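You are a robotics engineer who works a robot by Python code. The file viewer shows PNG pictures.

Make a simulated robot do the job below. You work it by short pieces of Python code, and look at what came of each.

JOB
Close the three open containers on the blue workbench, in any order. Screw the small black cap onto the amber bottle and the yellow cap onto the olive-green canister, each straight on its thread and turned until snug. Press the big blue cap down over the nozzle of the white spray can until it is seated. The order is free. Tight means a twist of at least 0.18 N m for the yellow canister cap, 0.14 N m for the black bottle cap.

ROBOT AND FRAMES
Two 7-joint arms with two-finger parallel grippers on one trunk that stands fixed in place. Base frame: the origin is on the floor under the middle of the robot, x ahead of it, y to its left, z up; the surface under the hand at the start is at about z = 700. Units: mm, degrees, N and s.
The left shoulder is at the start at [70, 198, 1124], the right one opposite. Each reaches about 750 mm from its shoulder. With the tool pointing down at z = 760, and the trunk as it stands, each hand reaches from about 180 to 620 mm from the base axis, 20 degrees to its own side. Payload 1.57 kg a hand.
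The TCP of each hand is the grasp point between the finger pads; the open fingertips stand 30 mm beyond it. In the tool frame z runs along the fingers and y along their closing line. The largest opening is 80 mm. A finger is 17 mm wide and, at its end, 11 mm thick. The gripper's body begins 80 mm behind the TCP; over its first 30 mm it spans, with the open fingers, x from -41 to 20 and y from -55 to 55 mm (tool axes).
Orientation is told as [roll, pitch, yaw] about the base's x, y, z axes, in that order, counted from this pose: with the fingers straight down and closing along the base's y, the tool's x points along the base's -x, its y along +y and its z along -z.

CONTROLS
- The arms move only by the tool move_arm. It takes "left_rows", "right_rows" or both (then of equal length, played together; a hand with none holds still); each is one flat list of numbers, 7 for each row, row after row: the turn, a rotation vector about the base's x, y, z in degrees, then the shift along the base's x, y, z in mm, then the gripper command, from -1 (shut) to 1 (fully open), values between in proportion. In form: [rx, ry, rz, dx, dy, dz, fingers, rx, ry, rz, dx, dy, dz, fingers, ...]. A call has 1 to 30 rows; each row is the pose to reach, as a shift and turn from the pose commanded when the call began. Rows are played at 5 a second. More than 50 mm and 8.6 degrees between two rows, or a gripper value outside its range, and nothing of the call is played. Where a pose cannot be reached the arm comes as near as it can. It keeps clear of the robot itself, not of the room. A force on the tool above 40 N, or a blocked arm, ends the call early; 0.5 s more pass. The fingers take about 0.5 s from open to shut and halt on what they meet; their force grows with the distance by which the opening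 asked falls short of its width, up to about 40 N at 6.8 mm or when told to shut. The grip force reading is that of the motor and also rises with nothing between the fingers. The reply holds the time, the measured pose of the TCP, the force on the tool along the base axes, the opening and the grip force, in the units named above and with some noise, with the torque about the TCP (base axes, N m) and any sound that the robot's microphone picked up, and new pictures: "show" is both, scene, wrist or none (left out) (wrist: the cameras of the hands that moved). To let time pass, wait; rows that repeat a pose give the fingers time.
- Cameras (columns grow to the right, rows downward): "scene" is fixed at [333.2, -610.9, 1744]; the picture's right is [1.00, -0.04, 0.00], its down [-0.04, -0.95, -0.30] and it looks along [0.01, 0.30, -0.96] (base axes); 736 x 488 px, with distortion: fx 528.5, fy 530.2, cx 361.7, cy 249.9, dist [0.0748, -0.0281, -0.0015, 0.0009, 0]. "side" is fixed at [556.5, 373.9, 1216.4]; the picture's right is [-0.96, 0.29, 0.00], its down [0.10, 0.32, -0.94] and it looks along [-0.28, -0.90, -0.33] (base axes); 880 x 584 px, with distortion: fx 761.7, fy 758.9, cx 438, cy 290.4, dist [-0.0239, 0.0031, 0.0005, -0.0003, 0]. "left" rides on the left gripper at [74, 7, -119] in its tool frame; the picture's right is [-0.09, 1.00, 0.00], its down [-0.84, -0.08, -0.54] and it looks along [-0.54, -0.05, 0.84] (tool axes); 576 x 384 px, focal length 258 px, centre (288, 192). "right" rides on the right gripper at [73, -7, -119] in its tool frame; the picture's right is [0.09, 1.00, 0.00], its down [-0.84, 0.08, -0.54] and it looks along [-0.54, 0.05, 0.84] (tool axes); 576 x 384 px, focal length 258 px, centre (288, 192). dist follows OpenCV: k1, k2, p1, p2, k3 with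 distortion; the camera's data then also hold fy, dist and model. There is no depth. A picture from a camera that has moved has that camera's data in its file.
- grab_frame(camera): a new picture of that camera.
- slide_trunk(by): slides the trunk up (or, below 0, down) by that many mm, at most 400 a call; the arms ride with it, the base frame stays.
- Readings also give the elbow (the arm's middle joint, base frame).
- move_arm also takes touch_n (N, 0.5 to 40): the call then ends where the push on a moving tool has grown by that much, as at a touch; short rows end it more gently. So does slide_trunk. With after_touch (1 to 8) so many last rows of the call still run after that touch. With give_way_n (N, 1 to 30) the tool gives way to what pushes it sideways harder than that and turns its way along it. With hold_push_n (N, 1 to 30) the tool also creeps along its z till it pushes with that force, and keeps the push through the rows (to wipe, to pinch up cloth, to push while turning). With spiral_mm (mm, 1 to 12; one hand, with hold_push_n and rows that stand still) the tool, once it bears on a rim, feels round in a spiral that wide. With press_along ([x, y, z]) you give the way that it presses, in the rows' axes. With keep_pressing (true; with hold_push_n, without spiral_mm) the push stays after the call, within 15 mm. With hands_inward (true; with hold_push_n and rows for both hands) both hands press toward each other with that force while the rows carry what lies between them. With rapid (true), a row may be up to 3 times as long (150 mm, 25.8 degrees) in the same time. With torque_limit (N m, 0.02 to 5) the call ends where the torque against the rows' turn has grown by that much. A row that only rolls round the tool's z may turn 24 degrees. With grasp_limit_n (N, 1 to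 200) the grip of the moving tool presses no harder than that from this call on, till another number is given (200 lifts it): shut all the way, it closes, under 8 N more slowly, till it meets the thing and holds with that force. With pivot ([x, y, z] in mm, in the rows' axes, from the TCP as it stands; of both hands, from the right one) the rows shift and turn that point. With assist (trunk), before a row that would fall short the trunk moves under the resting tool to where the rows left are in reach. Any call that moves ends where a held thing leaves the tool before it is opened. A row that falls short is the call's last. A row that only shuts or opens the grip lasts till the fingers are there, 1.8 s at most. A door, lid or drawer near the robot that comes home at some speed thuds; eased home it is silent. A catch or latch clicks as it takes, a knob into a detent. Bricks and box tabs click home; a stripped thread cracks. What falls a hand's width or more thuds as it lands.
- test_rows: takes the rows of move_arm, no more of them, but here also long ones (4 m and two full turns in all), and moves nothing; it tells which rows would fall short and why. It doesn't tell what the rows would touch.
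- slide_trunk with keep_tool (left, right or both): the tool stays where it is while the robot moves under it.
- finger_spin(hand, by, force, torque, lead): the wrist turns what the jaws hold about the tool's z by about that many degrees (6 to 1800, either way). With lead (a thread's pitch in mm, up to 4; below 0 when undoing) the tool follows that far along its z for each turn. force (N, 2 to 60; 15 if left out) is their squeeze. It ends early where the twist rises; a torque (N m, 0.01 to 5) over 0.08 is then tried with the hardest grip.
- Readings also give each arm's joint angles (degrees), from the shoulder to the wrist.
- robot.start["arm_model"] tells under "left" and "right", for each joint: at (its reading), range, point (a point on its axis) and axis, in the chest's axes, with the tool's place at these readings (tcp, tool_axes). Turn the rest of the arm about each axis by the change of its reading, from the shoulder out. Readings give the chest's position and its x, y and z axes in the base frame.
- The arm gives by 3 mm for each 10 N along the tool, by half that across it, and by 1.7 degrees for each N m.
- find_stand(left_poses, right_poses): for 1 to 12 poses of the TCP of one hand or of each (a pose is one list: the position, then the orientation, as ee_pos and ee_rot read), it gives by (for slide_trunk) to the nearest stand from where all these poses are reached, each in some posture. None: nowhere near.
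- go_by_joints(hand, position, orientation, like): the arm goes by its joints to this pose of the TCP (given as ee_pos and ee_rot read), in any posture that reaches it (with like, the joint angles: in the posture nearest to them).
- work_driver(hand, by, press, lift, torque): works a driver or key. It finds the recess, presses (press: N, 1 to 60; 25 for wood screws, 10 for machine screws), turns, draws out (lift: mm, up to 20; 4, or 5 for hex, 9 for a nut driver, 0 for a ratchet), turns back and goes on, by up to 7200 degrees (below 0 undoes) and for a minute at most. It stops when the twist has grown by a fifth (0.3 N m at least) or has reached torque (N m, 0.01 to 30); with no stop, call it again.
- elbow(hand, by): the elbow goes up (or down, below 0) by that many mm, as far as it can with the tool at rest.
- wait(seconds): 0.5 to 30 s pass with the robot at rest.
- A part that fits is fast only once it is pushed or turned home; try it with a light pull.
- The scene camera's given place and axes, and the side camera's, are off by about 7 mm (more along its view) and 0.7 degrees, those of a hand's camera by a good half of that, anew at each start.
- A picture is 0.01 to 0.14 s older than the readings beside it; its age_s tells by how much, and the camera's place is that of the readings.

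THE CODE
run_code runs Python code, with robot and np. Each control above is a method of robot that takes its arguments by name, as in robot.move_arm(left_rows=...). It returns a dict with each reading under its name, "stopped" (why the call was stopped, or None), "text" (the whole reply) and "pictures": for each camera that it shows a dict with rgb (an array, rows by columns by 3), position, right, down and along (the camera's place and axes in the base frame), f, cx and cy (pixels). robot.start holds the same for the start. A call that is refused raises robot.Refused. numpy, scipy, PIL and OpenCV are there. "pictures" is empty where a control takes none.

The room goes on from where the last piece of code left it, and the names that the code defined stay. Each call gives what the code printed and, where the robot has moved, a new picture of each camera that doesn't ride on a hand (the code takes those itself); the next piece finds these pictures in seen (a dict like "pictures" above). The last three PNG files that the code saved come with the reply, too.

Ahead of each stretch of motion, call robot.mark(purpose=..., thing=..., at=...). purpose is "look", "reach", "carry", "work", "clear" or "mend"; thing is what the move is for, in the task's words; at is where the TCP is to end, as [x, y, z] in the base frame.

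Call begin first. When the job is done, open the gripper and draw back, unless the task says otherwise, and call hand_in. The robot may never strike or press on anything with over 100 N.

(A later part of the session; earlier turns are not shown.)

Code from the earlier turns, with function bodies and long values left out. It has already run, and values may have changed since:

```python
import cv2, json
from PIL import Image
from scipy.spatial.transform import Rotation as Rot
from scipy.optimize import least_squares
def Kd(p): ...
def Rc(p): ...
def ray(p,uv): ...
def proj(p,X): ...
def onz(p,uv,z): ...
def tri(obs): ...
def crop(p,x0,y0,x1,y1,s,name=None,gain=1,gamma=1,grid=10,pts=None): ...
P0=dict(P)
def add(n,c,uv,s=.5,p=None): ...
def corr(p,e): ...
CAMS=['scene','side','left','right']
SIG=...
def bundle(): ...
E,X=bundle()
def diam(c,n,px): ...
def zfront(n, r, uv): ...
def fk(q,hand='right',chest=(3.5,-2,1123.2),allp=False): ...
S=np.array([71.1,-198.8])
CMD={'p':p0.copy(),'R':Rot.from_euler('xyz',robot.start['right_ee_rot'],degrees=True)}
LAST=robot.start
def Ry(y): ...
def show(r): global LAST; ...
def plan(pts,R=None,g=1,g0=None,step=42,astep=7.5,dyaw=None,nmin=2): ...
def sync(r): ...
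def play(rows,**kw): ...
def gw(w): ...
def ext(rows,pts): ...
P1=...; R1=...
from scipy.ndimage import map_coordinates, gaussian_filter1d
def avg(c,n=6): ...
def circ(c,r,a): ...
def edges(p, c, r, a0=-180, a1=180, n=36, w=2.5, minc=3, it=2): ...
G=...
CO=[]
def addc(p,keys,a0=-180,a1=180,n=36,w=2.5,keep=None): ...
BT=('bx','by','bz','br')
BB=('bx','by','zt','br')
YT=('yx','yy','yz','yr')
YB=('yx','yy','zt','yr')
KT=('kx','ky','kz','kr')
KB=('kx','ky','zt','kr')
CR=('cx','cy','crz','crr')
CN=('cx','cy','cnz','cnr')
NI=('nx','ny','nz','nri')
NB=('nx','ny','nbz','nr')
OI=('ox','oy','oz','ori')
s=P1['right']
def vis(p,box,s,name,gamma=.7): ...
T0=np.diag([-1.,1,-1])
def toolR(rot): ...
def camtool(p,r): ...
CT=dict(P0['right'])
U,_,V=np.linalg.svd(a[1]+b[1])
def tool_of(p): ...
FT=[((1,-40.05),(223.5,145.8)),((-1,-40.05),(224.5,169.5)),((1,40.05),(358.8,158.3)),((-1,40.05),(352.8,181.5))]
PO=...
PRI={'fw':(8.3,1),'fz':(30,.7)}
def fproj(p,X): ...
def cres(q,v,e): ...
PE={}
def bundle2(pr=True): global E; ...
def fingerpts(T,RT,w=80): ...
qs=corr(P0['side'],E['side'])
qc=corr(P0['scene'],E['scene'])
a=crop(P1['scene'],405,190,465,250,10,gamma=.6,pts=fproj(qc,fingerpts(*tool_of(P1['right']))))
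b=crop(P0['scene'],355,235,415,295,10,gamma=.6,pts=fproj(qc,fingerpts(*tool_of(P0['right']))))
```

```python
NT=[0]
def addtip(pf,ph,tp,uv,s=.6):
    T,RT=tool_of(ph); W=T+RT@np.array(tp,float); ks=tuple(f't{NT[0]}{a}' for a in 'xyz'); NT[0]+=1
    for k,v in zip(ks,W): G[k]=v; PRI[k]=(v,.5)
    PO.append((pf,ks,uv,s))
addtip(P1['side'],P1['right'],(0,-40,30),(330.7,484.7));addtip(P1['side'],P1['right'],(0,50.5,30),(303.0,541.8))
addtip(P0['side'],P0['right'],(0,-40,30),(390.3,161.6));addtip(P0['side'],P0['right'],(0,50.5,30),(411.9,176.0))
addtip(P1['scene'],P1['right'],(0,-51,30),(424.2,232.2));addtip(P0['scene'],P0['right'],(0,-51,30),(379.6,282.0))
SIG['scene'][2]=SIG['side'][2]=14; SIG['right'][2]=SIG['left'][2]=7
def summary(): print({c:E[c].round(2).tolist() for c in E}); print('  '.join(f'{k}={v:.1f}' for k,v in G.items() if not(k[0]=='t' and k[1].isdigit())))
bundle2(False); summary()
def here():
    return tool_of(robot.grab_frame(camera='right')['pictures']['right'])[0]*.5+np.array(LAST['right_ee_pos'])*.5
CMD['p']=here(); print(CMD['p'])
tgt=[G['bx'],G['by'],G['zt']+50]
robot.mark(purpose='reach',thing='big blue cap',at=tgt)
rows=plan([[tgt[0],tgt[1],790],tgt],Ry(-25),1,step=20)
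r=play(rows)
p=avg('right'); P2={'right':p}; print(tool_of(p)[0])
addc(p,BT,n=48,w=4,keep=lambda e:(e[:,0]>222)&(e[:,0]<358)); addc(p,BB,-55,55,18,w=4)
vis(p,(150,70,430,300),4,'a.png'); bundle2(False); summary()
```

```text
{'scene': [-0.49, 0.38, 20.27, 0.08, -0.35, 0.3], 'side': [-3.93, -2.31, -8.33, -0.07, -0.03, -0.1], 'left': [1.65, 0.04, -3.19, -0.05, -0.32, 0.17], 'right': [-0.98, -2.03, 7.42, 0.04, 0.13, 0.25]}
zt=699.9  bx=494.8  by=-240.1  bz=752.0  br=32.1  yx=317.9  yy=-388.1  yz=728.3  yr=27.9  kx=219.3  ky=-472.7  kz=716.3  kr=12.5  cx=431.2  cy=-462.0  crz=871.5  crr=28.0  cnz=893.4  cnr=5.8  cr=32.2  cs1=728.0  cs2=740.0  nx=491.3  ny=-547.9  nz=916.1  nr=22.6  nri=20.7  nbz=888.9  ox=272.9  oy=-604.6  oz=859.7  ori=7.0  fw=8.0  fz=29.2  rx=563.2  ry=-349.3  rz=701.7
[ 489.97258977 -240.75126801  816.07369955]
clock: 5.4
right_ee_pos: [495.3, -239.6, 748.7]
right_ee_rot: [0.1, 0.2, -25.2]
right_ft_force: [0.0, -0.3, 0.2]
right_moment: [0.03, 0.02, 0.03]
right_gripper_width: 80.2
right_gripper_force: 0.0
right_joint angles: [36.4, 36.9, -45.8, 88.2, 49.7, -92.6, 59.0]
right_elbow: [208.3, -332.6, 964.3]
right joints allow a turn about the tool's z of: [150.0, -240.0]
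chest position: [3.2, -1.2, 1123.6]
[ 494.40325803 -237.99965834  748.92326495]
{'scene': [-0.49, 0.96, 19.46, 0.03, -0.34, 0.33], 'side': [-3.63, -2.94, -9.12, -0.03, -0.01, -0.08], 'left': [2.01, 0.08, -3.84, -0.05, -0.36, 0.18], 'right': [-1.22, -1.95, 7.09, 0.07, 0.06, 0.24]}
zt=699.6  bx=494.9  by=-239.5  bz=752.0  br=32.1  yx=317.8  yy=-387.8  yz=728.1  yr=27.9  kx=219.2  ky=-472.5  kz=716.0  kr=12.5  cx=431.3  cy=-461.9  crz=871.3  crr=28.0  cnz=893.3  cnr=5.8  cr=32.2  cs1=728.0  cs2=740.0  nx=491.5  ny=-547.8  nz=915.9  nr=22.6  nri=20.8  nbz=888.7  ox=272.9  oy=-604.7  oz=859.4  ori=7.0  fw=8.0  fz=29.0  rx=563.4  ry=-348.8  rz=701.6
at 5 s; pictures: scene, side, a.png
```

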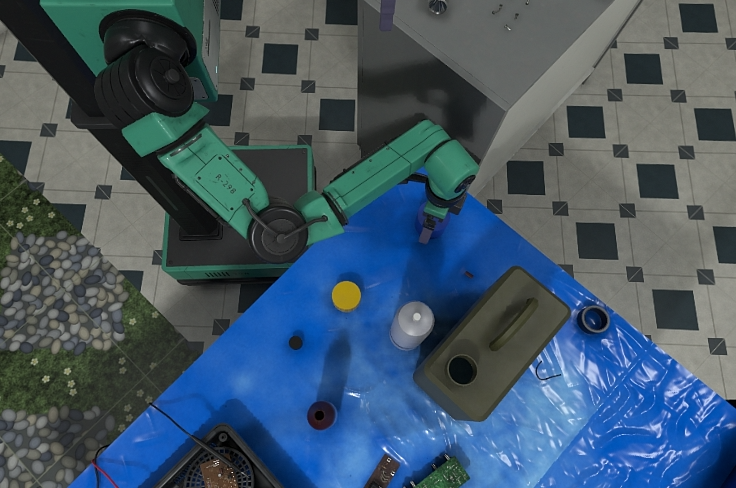

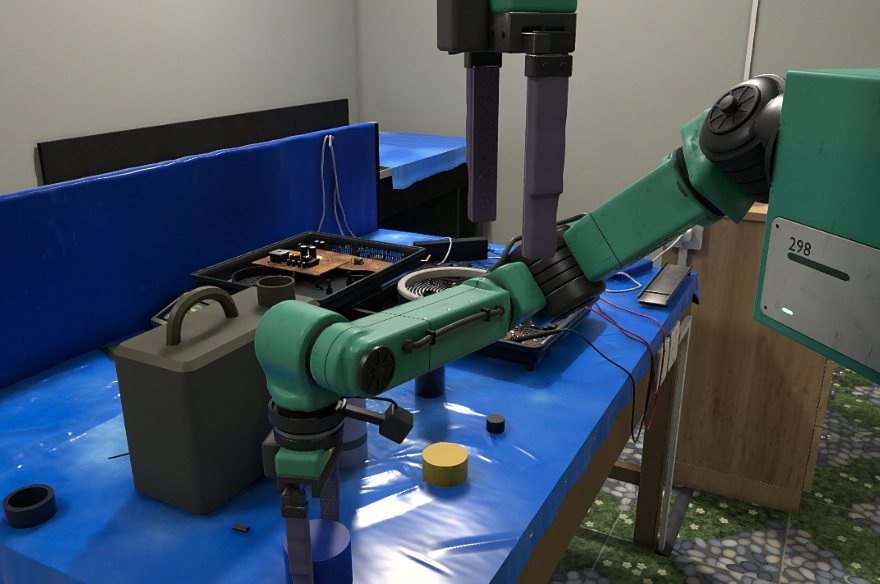

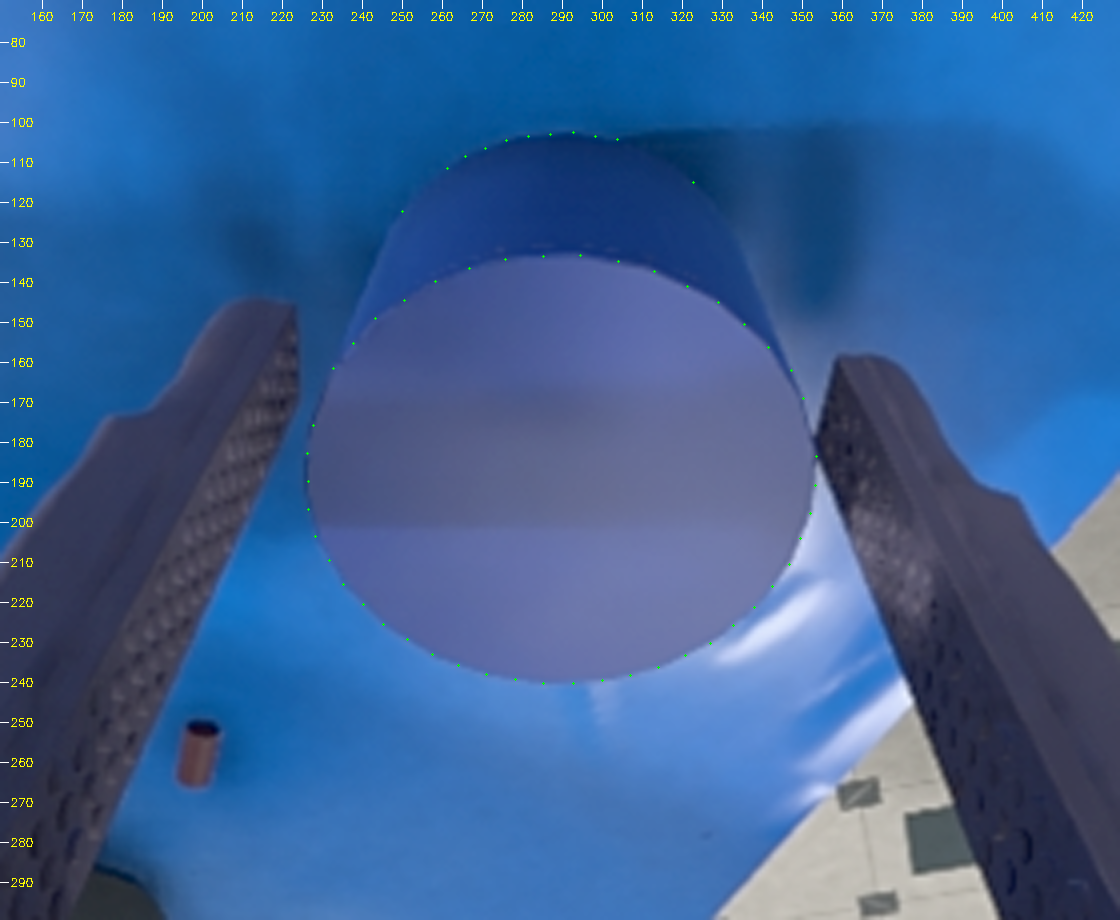

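```python
def fuse(p,r):
    RT=toolR(r['right_ee_rot']); pos=np.array(r['right_ee_pos'])+RT@CT['position']; R=Rc(CT)@RT.T
    p['position']=(p['position']+pos)/2; U,_,V=np.linalg.svd(R+Rc(p)); p['right'],p['down'],p['along']=U@V; return p
fuse(P2['right'],LAST); fuse(P1['right'],R1); fuse(P0['right'],robot.start)
def snap(cams=('scene','side','right')):
    D={c:avg(c) for c in cams}; fuse(D['right'],LAST); return D
r=play([0,0,0,0,0,0,-1])
P3=snap(['right'])
if 58<r['right_gripper_width']<68:
    tgt=[G['cx'],G['cy'],957]
    robot.mark(purpose='carry',thing='big blue cap',at=[G['cx'],G['cy'],915])
    r=play(plan([[492,-250,800],[462,-350,945],[440,-430,965],tgt],Ry(-42),-1))
    P4=snap(); print(tool_of(P4['right'])[0])
    crop(P4['right'],0,0,576,384,2,'a.png',grid=20,gamma=.7)
    crop(P4['side'],240,220,420,380,6,'b.png',gamma=.7)
```

```text
clock: 6.8
right_ee_pos: [494.7, -240.4, 749.9]
right_ee_rot: [0.1, 0.0, -25.2]
right_ft_force: [0.0, -0.7, 0.7]
right_mean force: [-0.19, 0.02, 0.19]
right_moment: [0.02, 0.02, -0.01]
right_gripper_width: 63.8
right_gripper_force: 39.6
right_joint angles: [36.3, 37.1, -45.7, 88.5, 49.6, -92.6, 59.0]
right_elbow: [210.9, -333.3, 967.3]
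right joints allow a turn about the tool's z of: [150.0, -240.0]
chest position: [3.2, -1.2, 1123.6]
clock: 9.6
right_ee_pos: [431.6, -461.6, 956.1]
right_ee_rot: [-0.1, -0.2, -41.8]
right_ft_force: [-0.3, 0.2, 0.3]
right_moment: [0.0, 0.04, -0.02]
right_gripper_width: 63.2
right_gripper_force: 38.4
right_joint angles: [54.8, 77.7, -41.4, 94.5, 83.5, -104.5, 54.8]
right_elbow: [139.3, -439.2, 1099.5]
right joints allow a turn about the tool's z of: [110.0, -220.0]
chest position: [2.1, -0.8, 1124.1]
[ 431.41918329 -461.14193497  956.12717567]
at 10 s; pictures: scene, side, a.png, b.png
```

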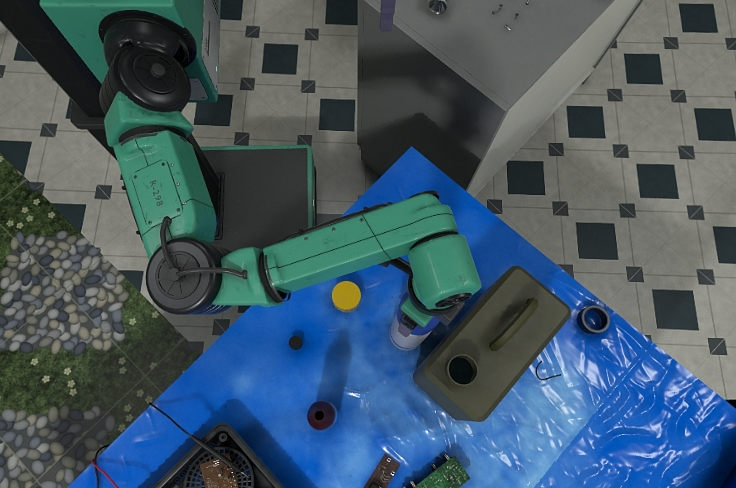

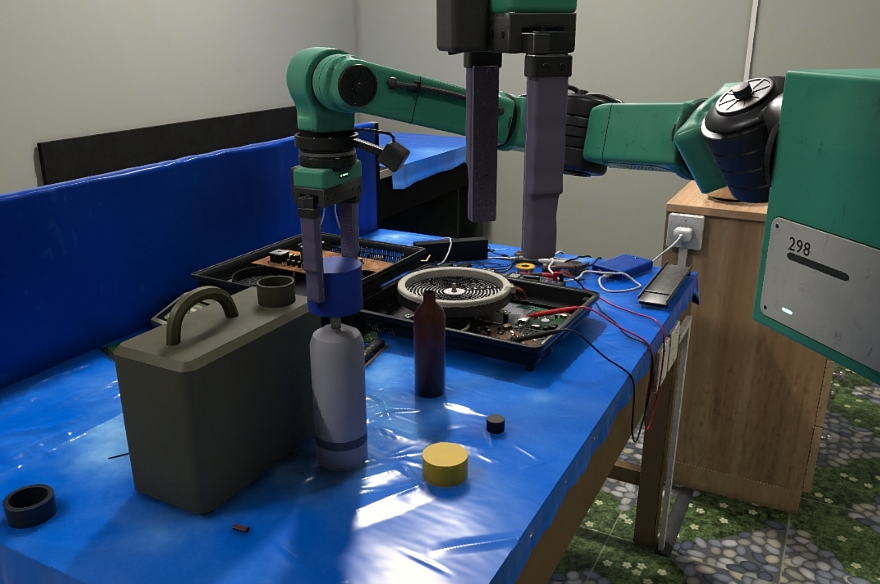

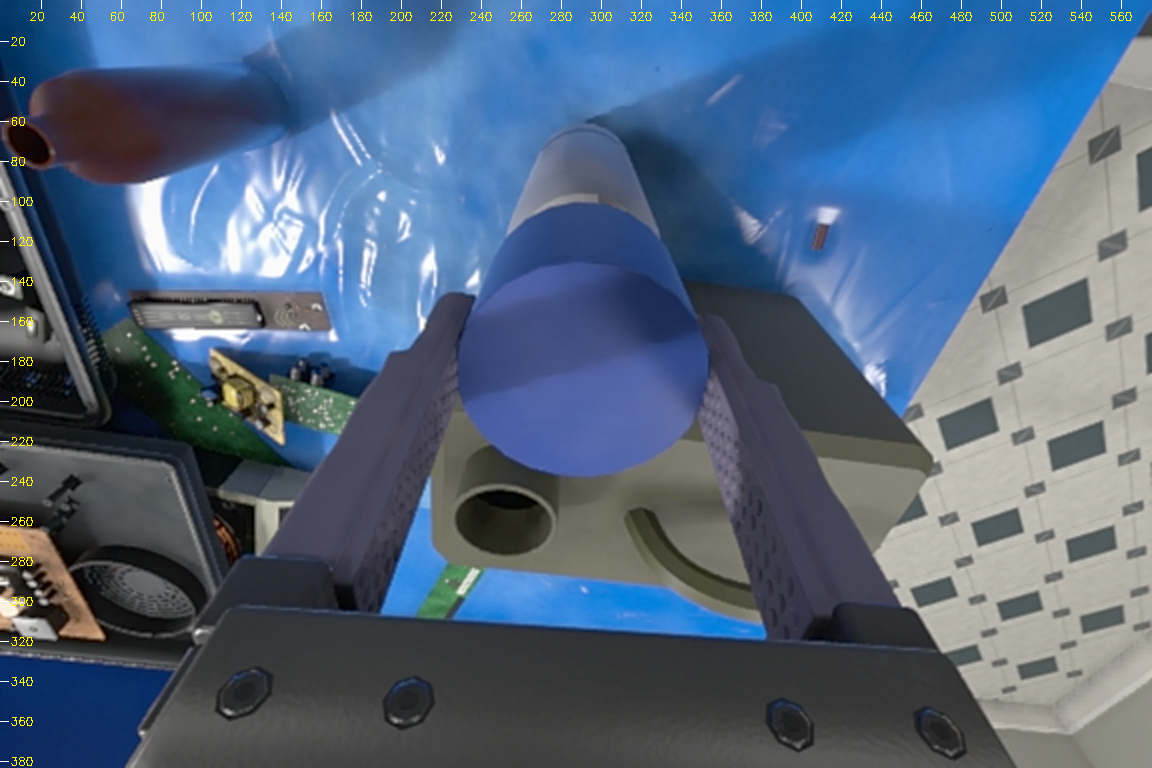

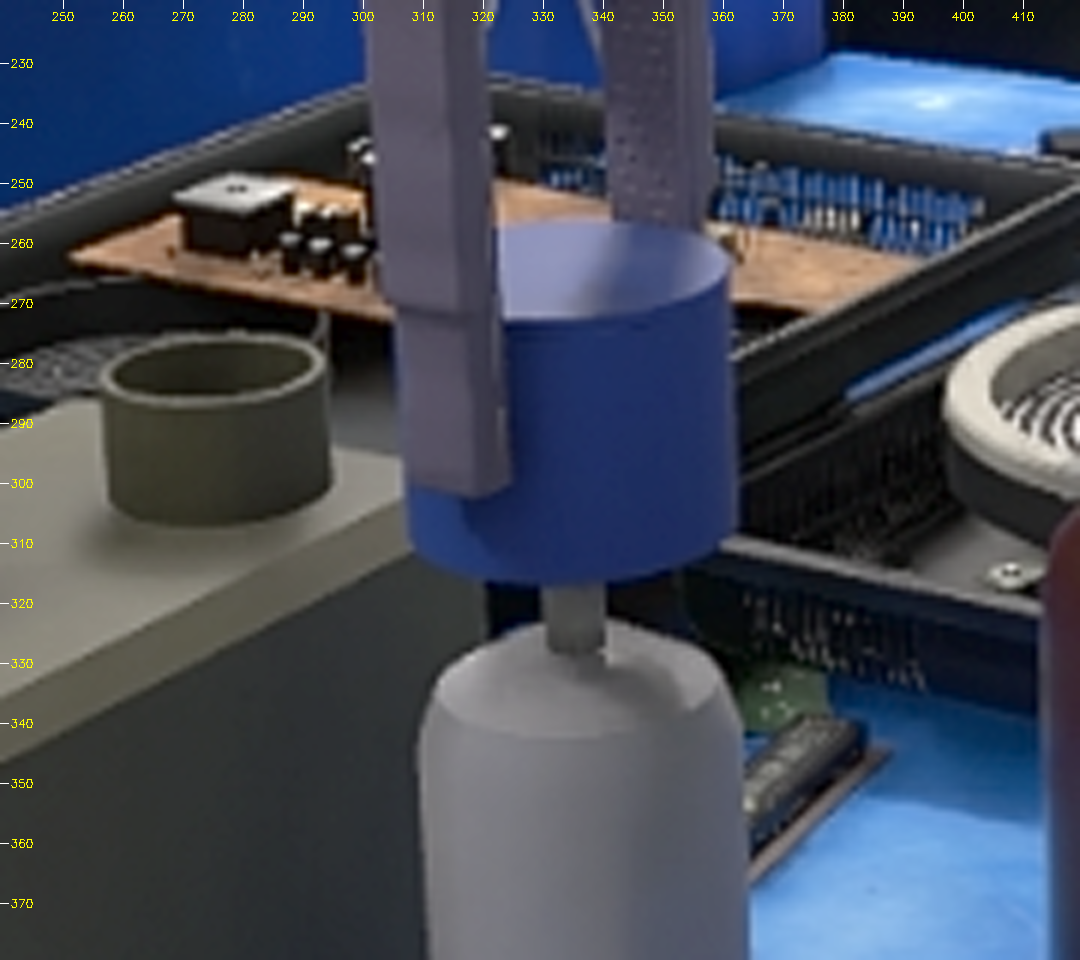

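```python
import inspect
def bundle2(pr=False):
    global E,SD
    keys=sorted({k for o in CO for k in o[1]}|{k for o in PO for k in o[1]}|set(PRI))
    hp=list({id(o[0]):0 for o in CO+PO if o[0]['cam'] in('right','left')}); nk=len(keys)
    x0=np.r_[np.concatenate([E[c] for c in CAMS]),[G[k] for k in keys],np.concatenate([PE.get(h,np.zeros(6)) for h in hp])]
    def f(x):
        e={c:x[6*i:6*i+6] for i,c in enumerate(CAMS)}; g=dict(zip(keys,x[24:24+nk])); pe=dict(zip(hp,x[24+nk:].reshape(-1,6)))
        r=[e[c]/SIG[c] for c in CAMS]+[v/[.4,.4,.4,.1,.1,.1] for v in pe.values()]+[[(g[k]-m)/s for k,(m,s) in PRI.items()]]
        ch={}
        def cam(p):
            if id(p) not in ch: ch[id(p)]=corr(p,e[p['cam']]+pe.get(id(p),0))
            return ch[id(p)]
        for j,(p,ks,ed) in enumerate(CO):
            v=[g[k] for k in ks]; key=(j,*v,*(e[p['cam']]+pe.get(id(p),0)))
            if key not in memo:
                z=cres(cam(p),v,ed); z=np.sign(z)*.35*np.sqrt(np.log1p((z/.35)**2)); memo[key]=z/.25*np.sqrt(min(1,6/len(z)))
            r.append(memo[key])
        for p,ks,uv,s in PO: r.append((fproj(cam(p),np.array([g[k] for k in ks]))[0]-uv)/s)
        q=corr(CT,e['right'])
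        for (sx,y),uv in FT: r.append((fproj(q,np.array([sx*g['fw'],y,g['fz']]))[0]-uv)/.7)
        return np.concatenate(r)
    memo={}
    s=least_squares(f,x0,x_scale='jac',max_nfev=15); C=np.sqrt(np.diag(np.linalg.pinv(s.jac.T@s.jac))); SD=dict(zip(keys,C[24:]))
    E={c:s.x[6*i:6*i+6] for i,c in enumerate(CAMS)}; G.update(zip(keys,s.x[24:24+nk])); PE.update(zip(hp,s.x[24+nk:].reshape(-1,6))); print('cost',round(s.cost,1))
T,_=tool_of(P4['right'])
G.update(hx=T[0],hy=T[1],hz=T[2]+2.8,hb=T[2]-49.6,nr=23.6)
HT=('hx','hy','hz','br');HB=('hx','hy','hb','br')
p=P4['right']; addc(p,HT,n=48,w=3);addc(p,HB,-55,55,18,w=3);addc(p,NI,w=2);addc(p,NB,-70,0,8,w=2);addc(p,OI,n=20,w=3)
s=P4['side']; addc(s,HT,keep=lambda e:e[:,0]>324);addc(s,HB,-80,80,24)
addc(P0['side'],NI,w=1)
bundle2(); summary(); print(T)
vis(p,(0,40,380,290),4,'a.png');vis(s,(240,220,420,380),6,'b.png');
```

```text
cost 68.7
{'scene': [-0.32, 0.94, 21.1, 0.06, -0.36, 0.35], 'side': [-3.59, -3.56, -7.72, 0.02, 0.02, -0.09], 'left': [1.5, 0.11, -2.91, -0.05, -0.3, 0.16], 'right': [-0.75, -2.33, 6.69, 0.2, 0.21, 0.31]}
zt=699.6  bx=495.0  by=-240.0  bz=752.1  br=32.1  yx=318.2  yy=-388.2  yz=728.0  yr=27.9  kx=219.8  ky=-472.6  kz=715.9  kr=12.5  cx=431.5  cy=-462.0  crz=871.3  crr=28.0  cnz=893.2  cnr=5.8  cr=32.2  cs1=728.0  cs2=740.0  nx=491.6  ny=-547.7  nz=915.6  nr=22.6  nri=20.6  nbz=888.6  ox=273.5  oy=-604.6  oz=858.9  ori=7.0  fw=8.0  fz=29.0  rx=563.3  ry=-349.3  rz=702.4  hx=431.0  hy=-461.4  hz=958.2  hb=904.9
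[ 431.41918329 -461.14193497  956.12717567]
at 10 s; pictures: a.png, b.png
```

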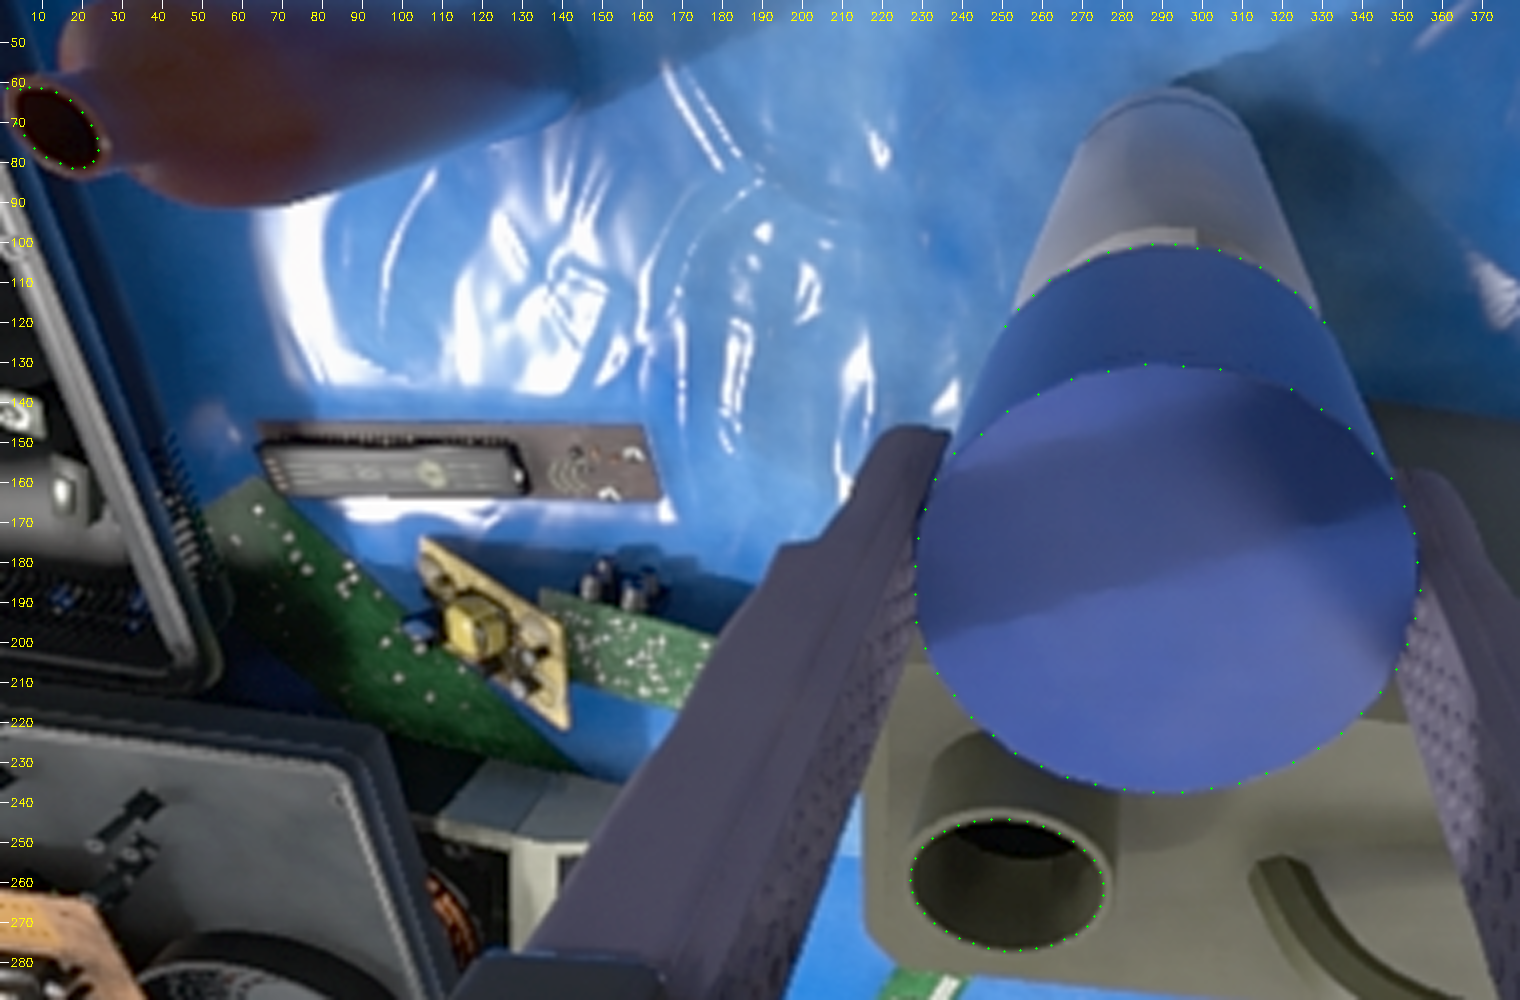

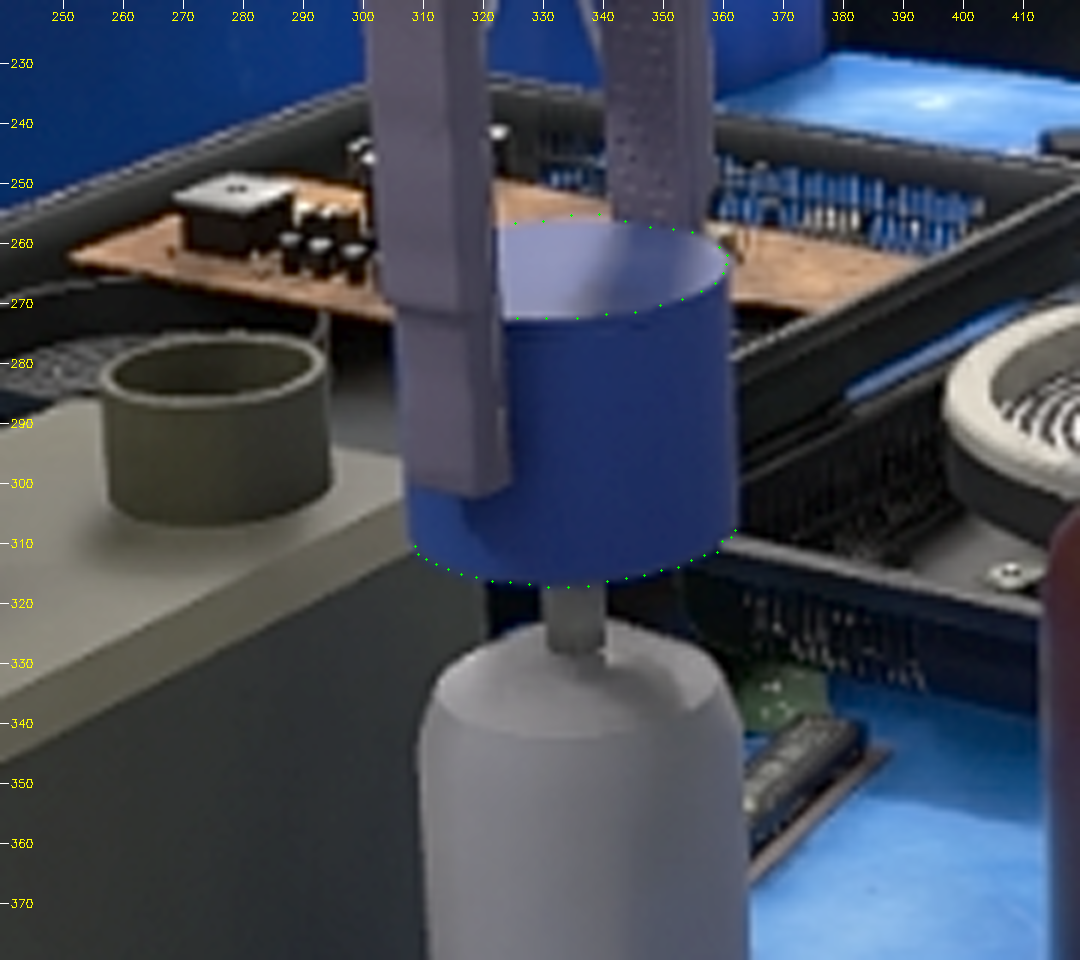

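```python
dx,dy=G['cx']-G['hx'],G['cy']-G['hy']
robot.mark(purpose='carry',thing='big blue cap',at=[G['cx'],G['cy'],910])
rows=[]
for z in [5,10,15,20,25,29,32,34.5,37,39,41,43,45,47,49,51,53,55,57]: rows+=[0,0,0,dx,dy,-z,-1]
r=play([float(x) for x in rows],touch_n=4)
P5=snap(); print(tool_of(P5['right'])[0]); crop(P5['side'],240,240,420,400,6,'b.png',gamma=.7);
```

```text
clock: 12.1
right_ee_pos: [430.3, -462.9, 923.0]
right_ee_rot: [-0.1, -0.2, -41.8]
right_ft_force: [0.4, -0.7, 0.5]
right_moment: [-0.01, 0.0, -0.03]
right_gripper_width: 63.2
right_gripper_force: 38.6
right_joint angles: [50.4, 78.5, -42.9, 94.7, 83.0, -98.6, 54.5]
right_elbow: [136.9, -439.2, 1094.9]
right joints allow a turn about the tool's z of: [110.0, -220.0]
chest position: [1.9, -0.7, 1124.0]
stopped in row 10 (right hand): the force on the tool changed by as much as was asked; the commanded pose now lies on the row's line, as far along as the tool got
[ 431.53025053 -462.08245877  922.47917323]
at 12 s; pictures: scene, side, b.png
```

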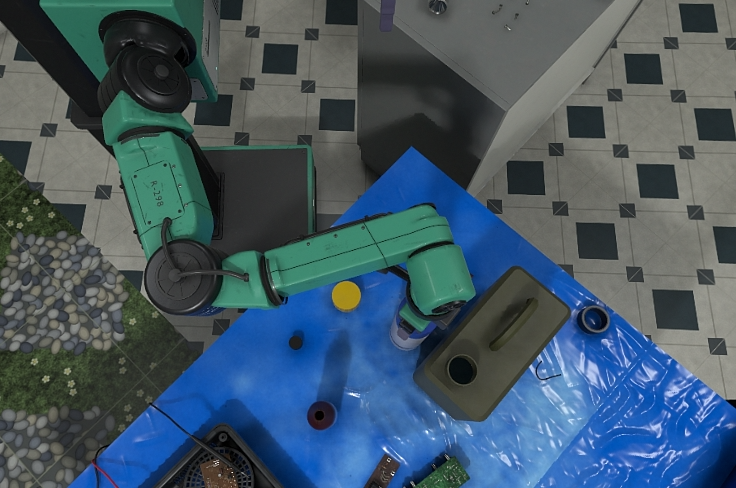

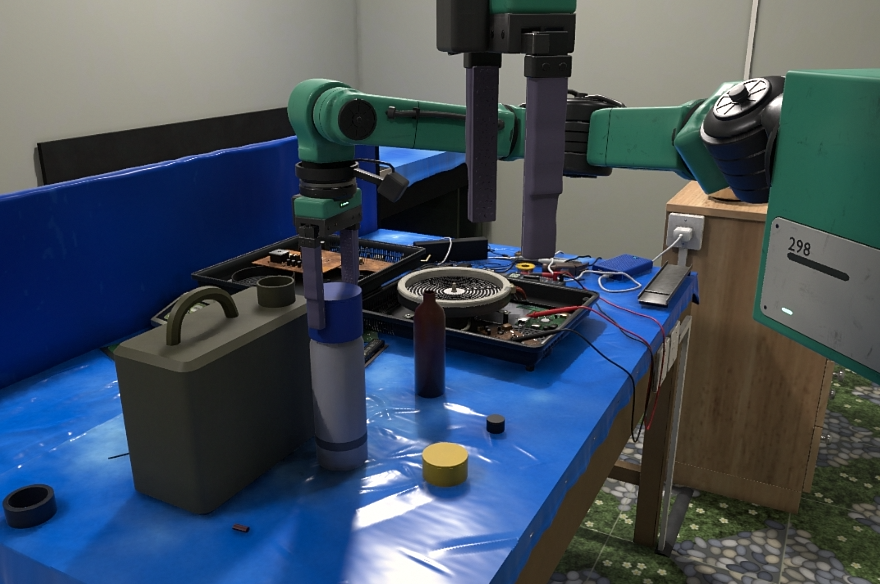

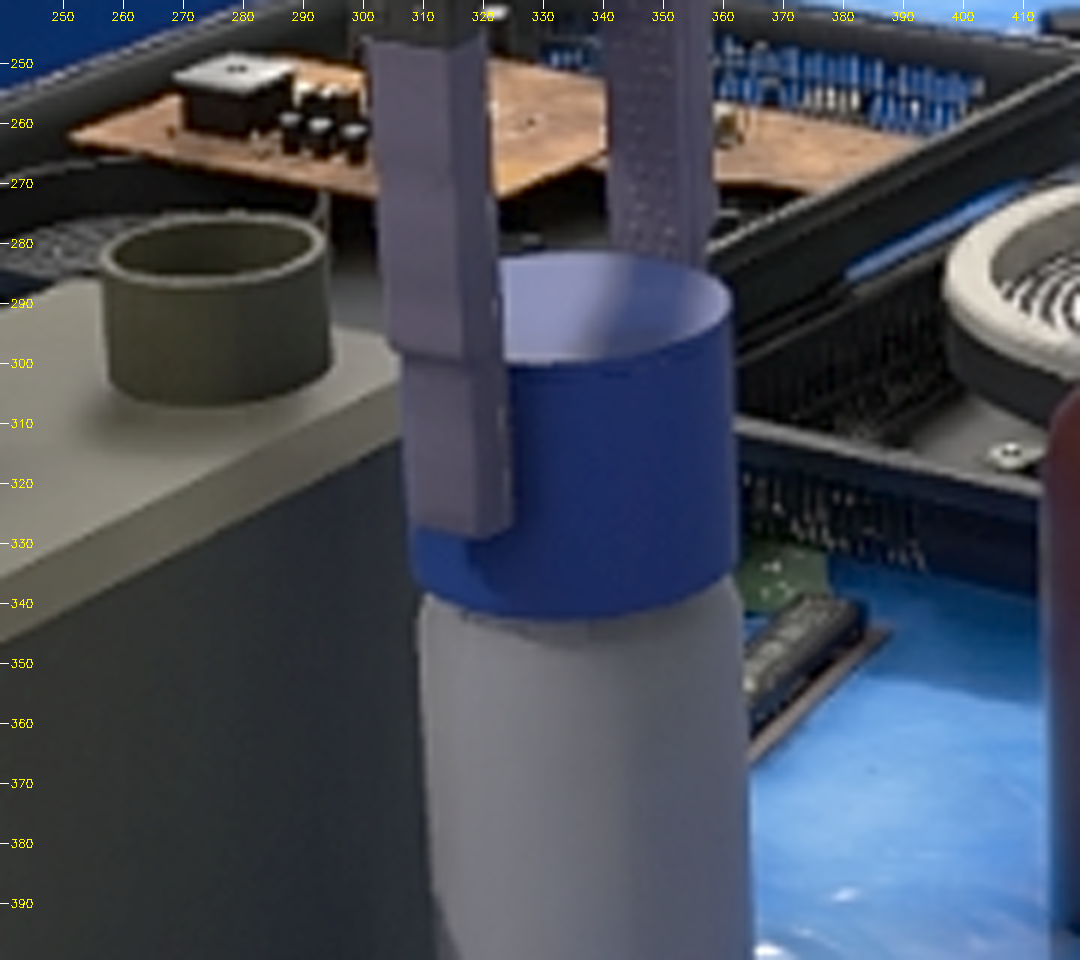

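```python
def fitc(obs,c0,dz=None):
    # obs: (picture, zoff, r, edges); common axis and height
    def f(x): return np.concatenate([cres(corr(p,E[p['cam']]+PE.get(id(p),0)),[x[0],x[1],x[2]+zo,r],e) for p,zo,r,e in obs if len(e)]+([[(x[2]-c0[2])/dz]] if dz else []))
    s=least_squares(f,c0,loss='soft_l1',f_scale=.3); return s.x.round(2),np.abs(s.fun).mean().round(2)
p=P5['right'];s=P5['side'];T,_=tool_of(p);c=np.array([T[0],T[1],T[2]+2]);cb=c-[0,0,52.8]
o=[(p,0,32.1,edges(p,c,32.1,w=3)),(p,-52.8,32.1,edges(p,cb,32.1,-55,55,18,3)),(s,-52.8,32.1,edges(s,cb,32.1,-85,85,24))]
print(fitc(o,c),fitc(o[:2],c),fitc(o[2:],c,.05),G['cx'],G['cy'])
q=corr(p,E['right'])
pts=np.vstack([fproj(q,circ([G['cx'],G['cy'],z],32.1,np.arange(60,220,5))) for z in(855,800,735)])
crop(p,220,40,370,170,8,'a.png',gamma=.7,pts=pts);
```

```text
(array([ 431.17, -462.07,  924.61]), np.float64(0.29)) (array([ 431.24, -462.1 ,  924.34]), np.float64(0.24)) (array([ 431.62, -463.3 ,  924.48]), np.float64(0.12)) 431.50323476312485 -462.03521575357615
at 12 s; pictures: a.png
```

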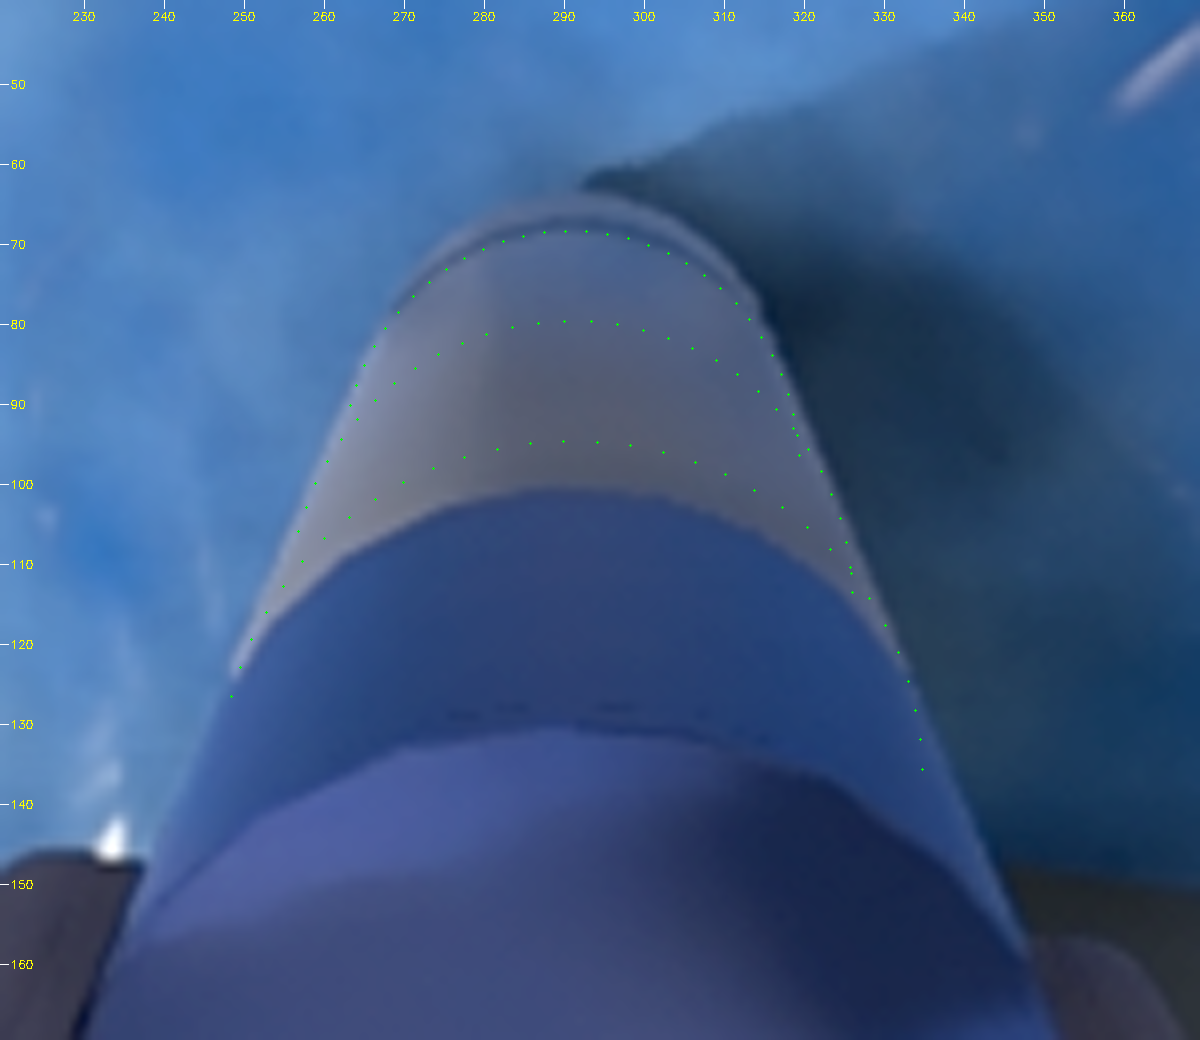

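```python
robot.mark(purpose='work',thing='big blue cap',at=[G['cx'],G['cy'],910])
r=play([0,0,0,.3,0,0,-1]*10,hold_push_n=25)
P6=snap(); print(tool_of(P6['right'])[0]); crop(P6['side'],240,240,420,400,6,'b.png',gamma=.7);crop(P6['right'],180,40,400,260,5,'a.png',gamma=.7);
```

```text
clock: 14.3
right_ee_pos: [431.4, -462.7, 922.2]
right_ee_rot: [0.0, -0.5, -42.1]
right_ft_force: [2.0, -2.7, 24.3]
right_mean force: [1.2, -1.53, 22.7]
right_moment: [0.09, 0.23, 0.05]
right_gripper_width: 63.2
right_gripper_force: 38.6
right_joint angles: [49.9, 78.3, -42.9, 94.2, 82.7, -97.8, 54.2]
right_elbow: [136.9, -439.2, 1094.9]
right joints allow a turn about the tool's z of: [110.0, -220.0]
chest position: [0.1, 0.7, 1122.1]
heard: snap
[ 431.10371379 -462.16824589  922.07174006]
at 14 s; pictures: scene, side, b.png, a.png
```

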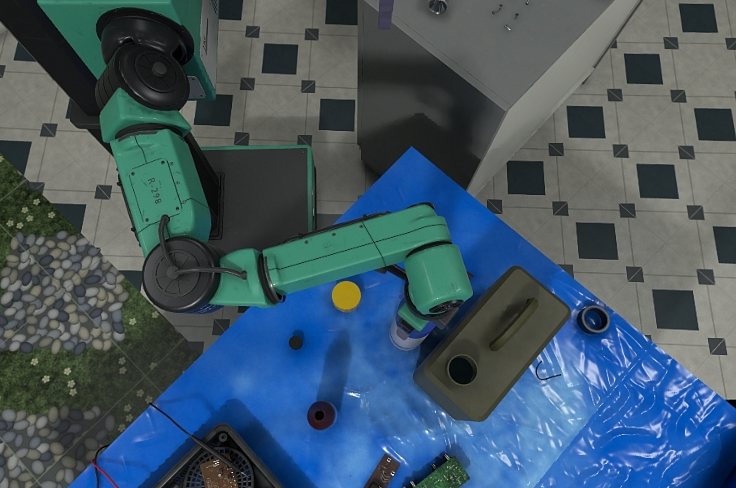

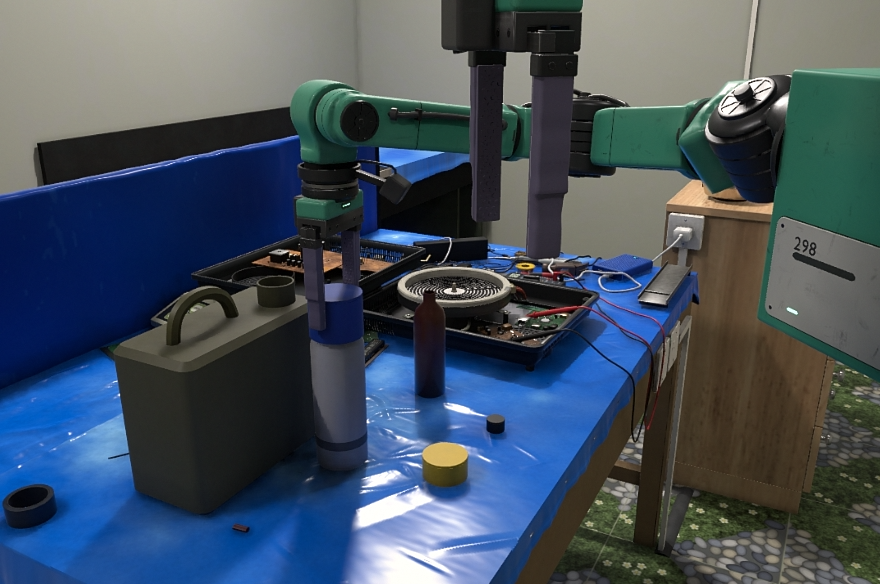

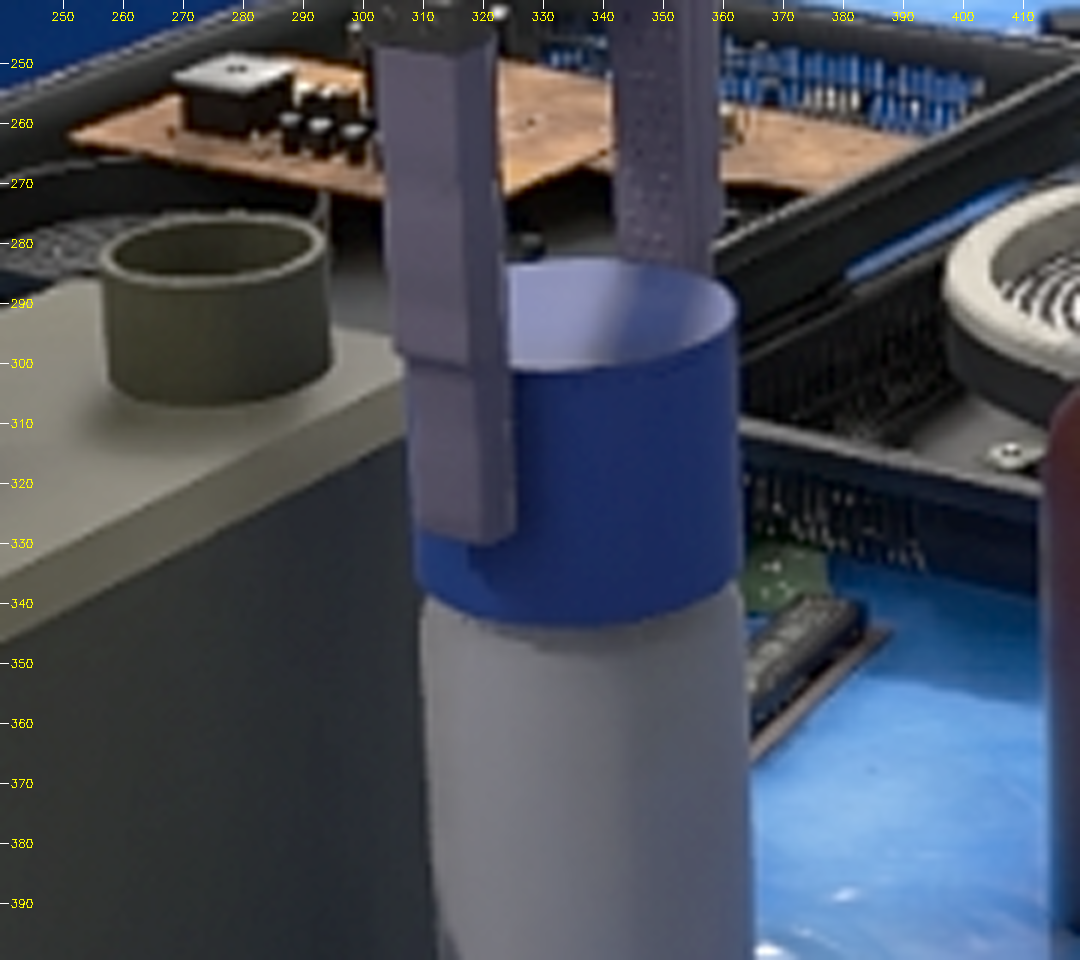

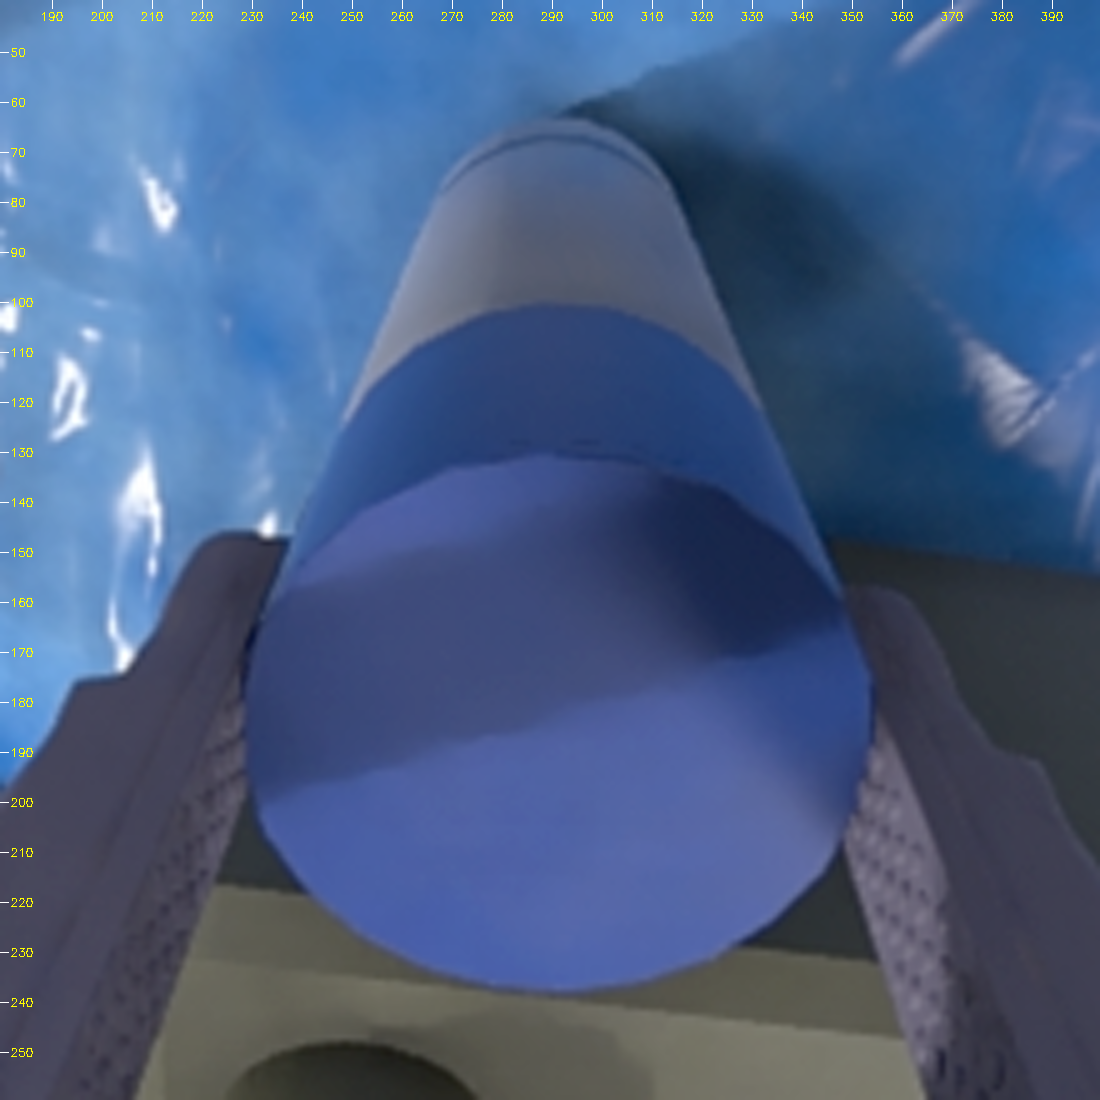

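```python
robot.mark(purpose='work',thing='big blue cap',at=[G['cx'],G['cy'],925])
r=play([0,0,0,0,0,2,-1, 0,0,0,0,0,4,-1, 0,0,0,0,0,4,-1, 0,0,0,0,0,4,-1])
P7=snap(); print(tool_of(P7['right'])[0])
Image.fromarray(np.hstack([crop(D['side'],295,265,385,485,5,gamma=.7) for D in(P6,P7)])).save('a.png')
```

```text
clock: 15.2
right_ee_pos: [431.6, -462.9, 922.1]
right_ee_rot: [0.0, -0.4, -42.1]
right_ft_force: [1.4, -1.9, 19.0]
right_mean force: [0.08, -1.32, 18.04]
right_moment: [0.09, 0.15, -0.03]
right_gripper_width: 63.2
right_gripper_force: 38.9
right_joint angles: [49.9, 78.4, -42.8, 94.3, 82.8, -97.9, 54.3]
right_elbow: [136.9, -439.2, 1094.9]
right joints allow a turn about the tool's z of: [110.0, -220.0]
chest position: [-0.2, -0.1, 1122.5]
[ 431.32657914 -462.35358577  922.02743893]
at 15 s; pictures: scene, side, a.png
```

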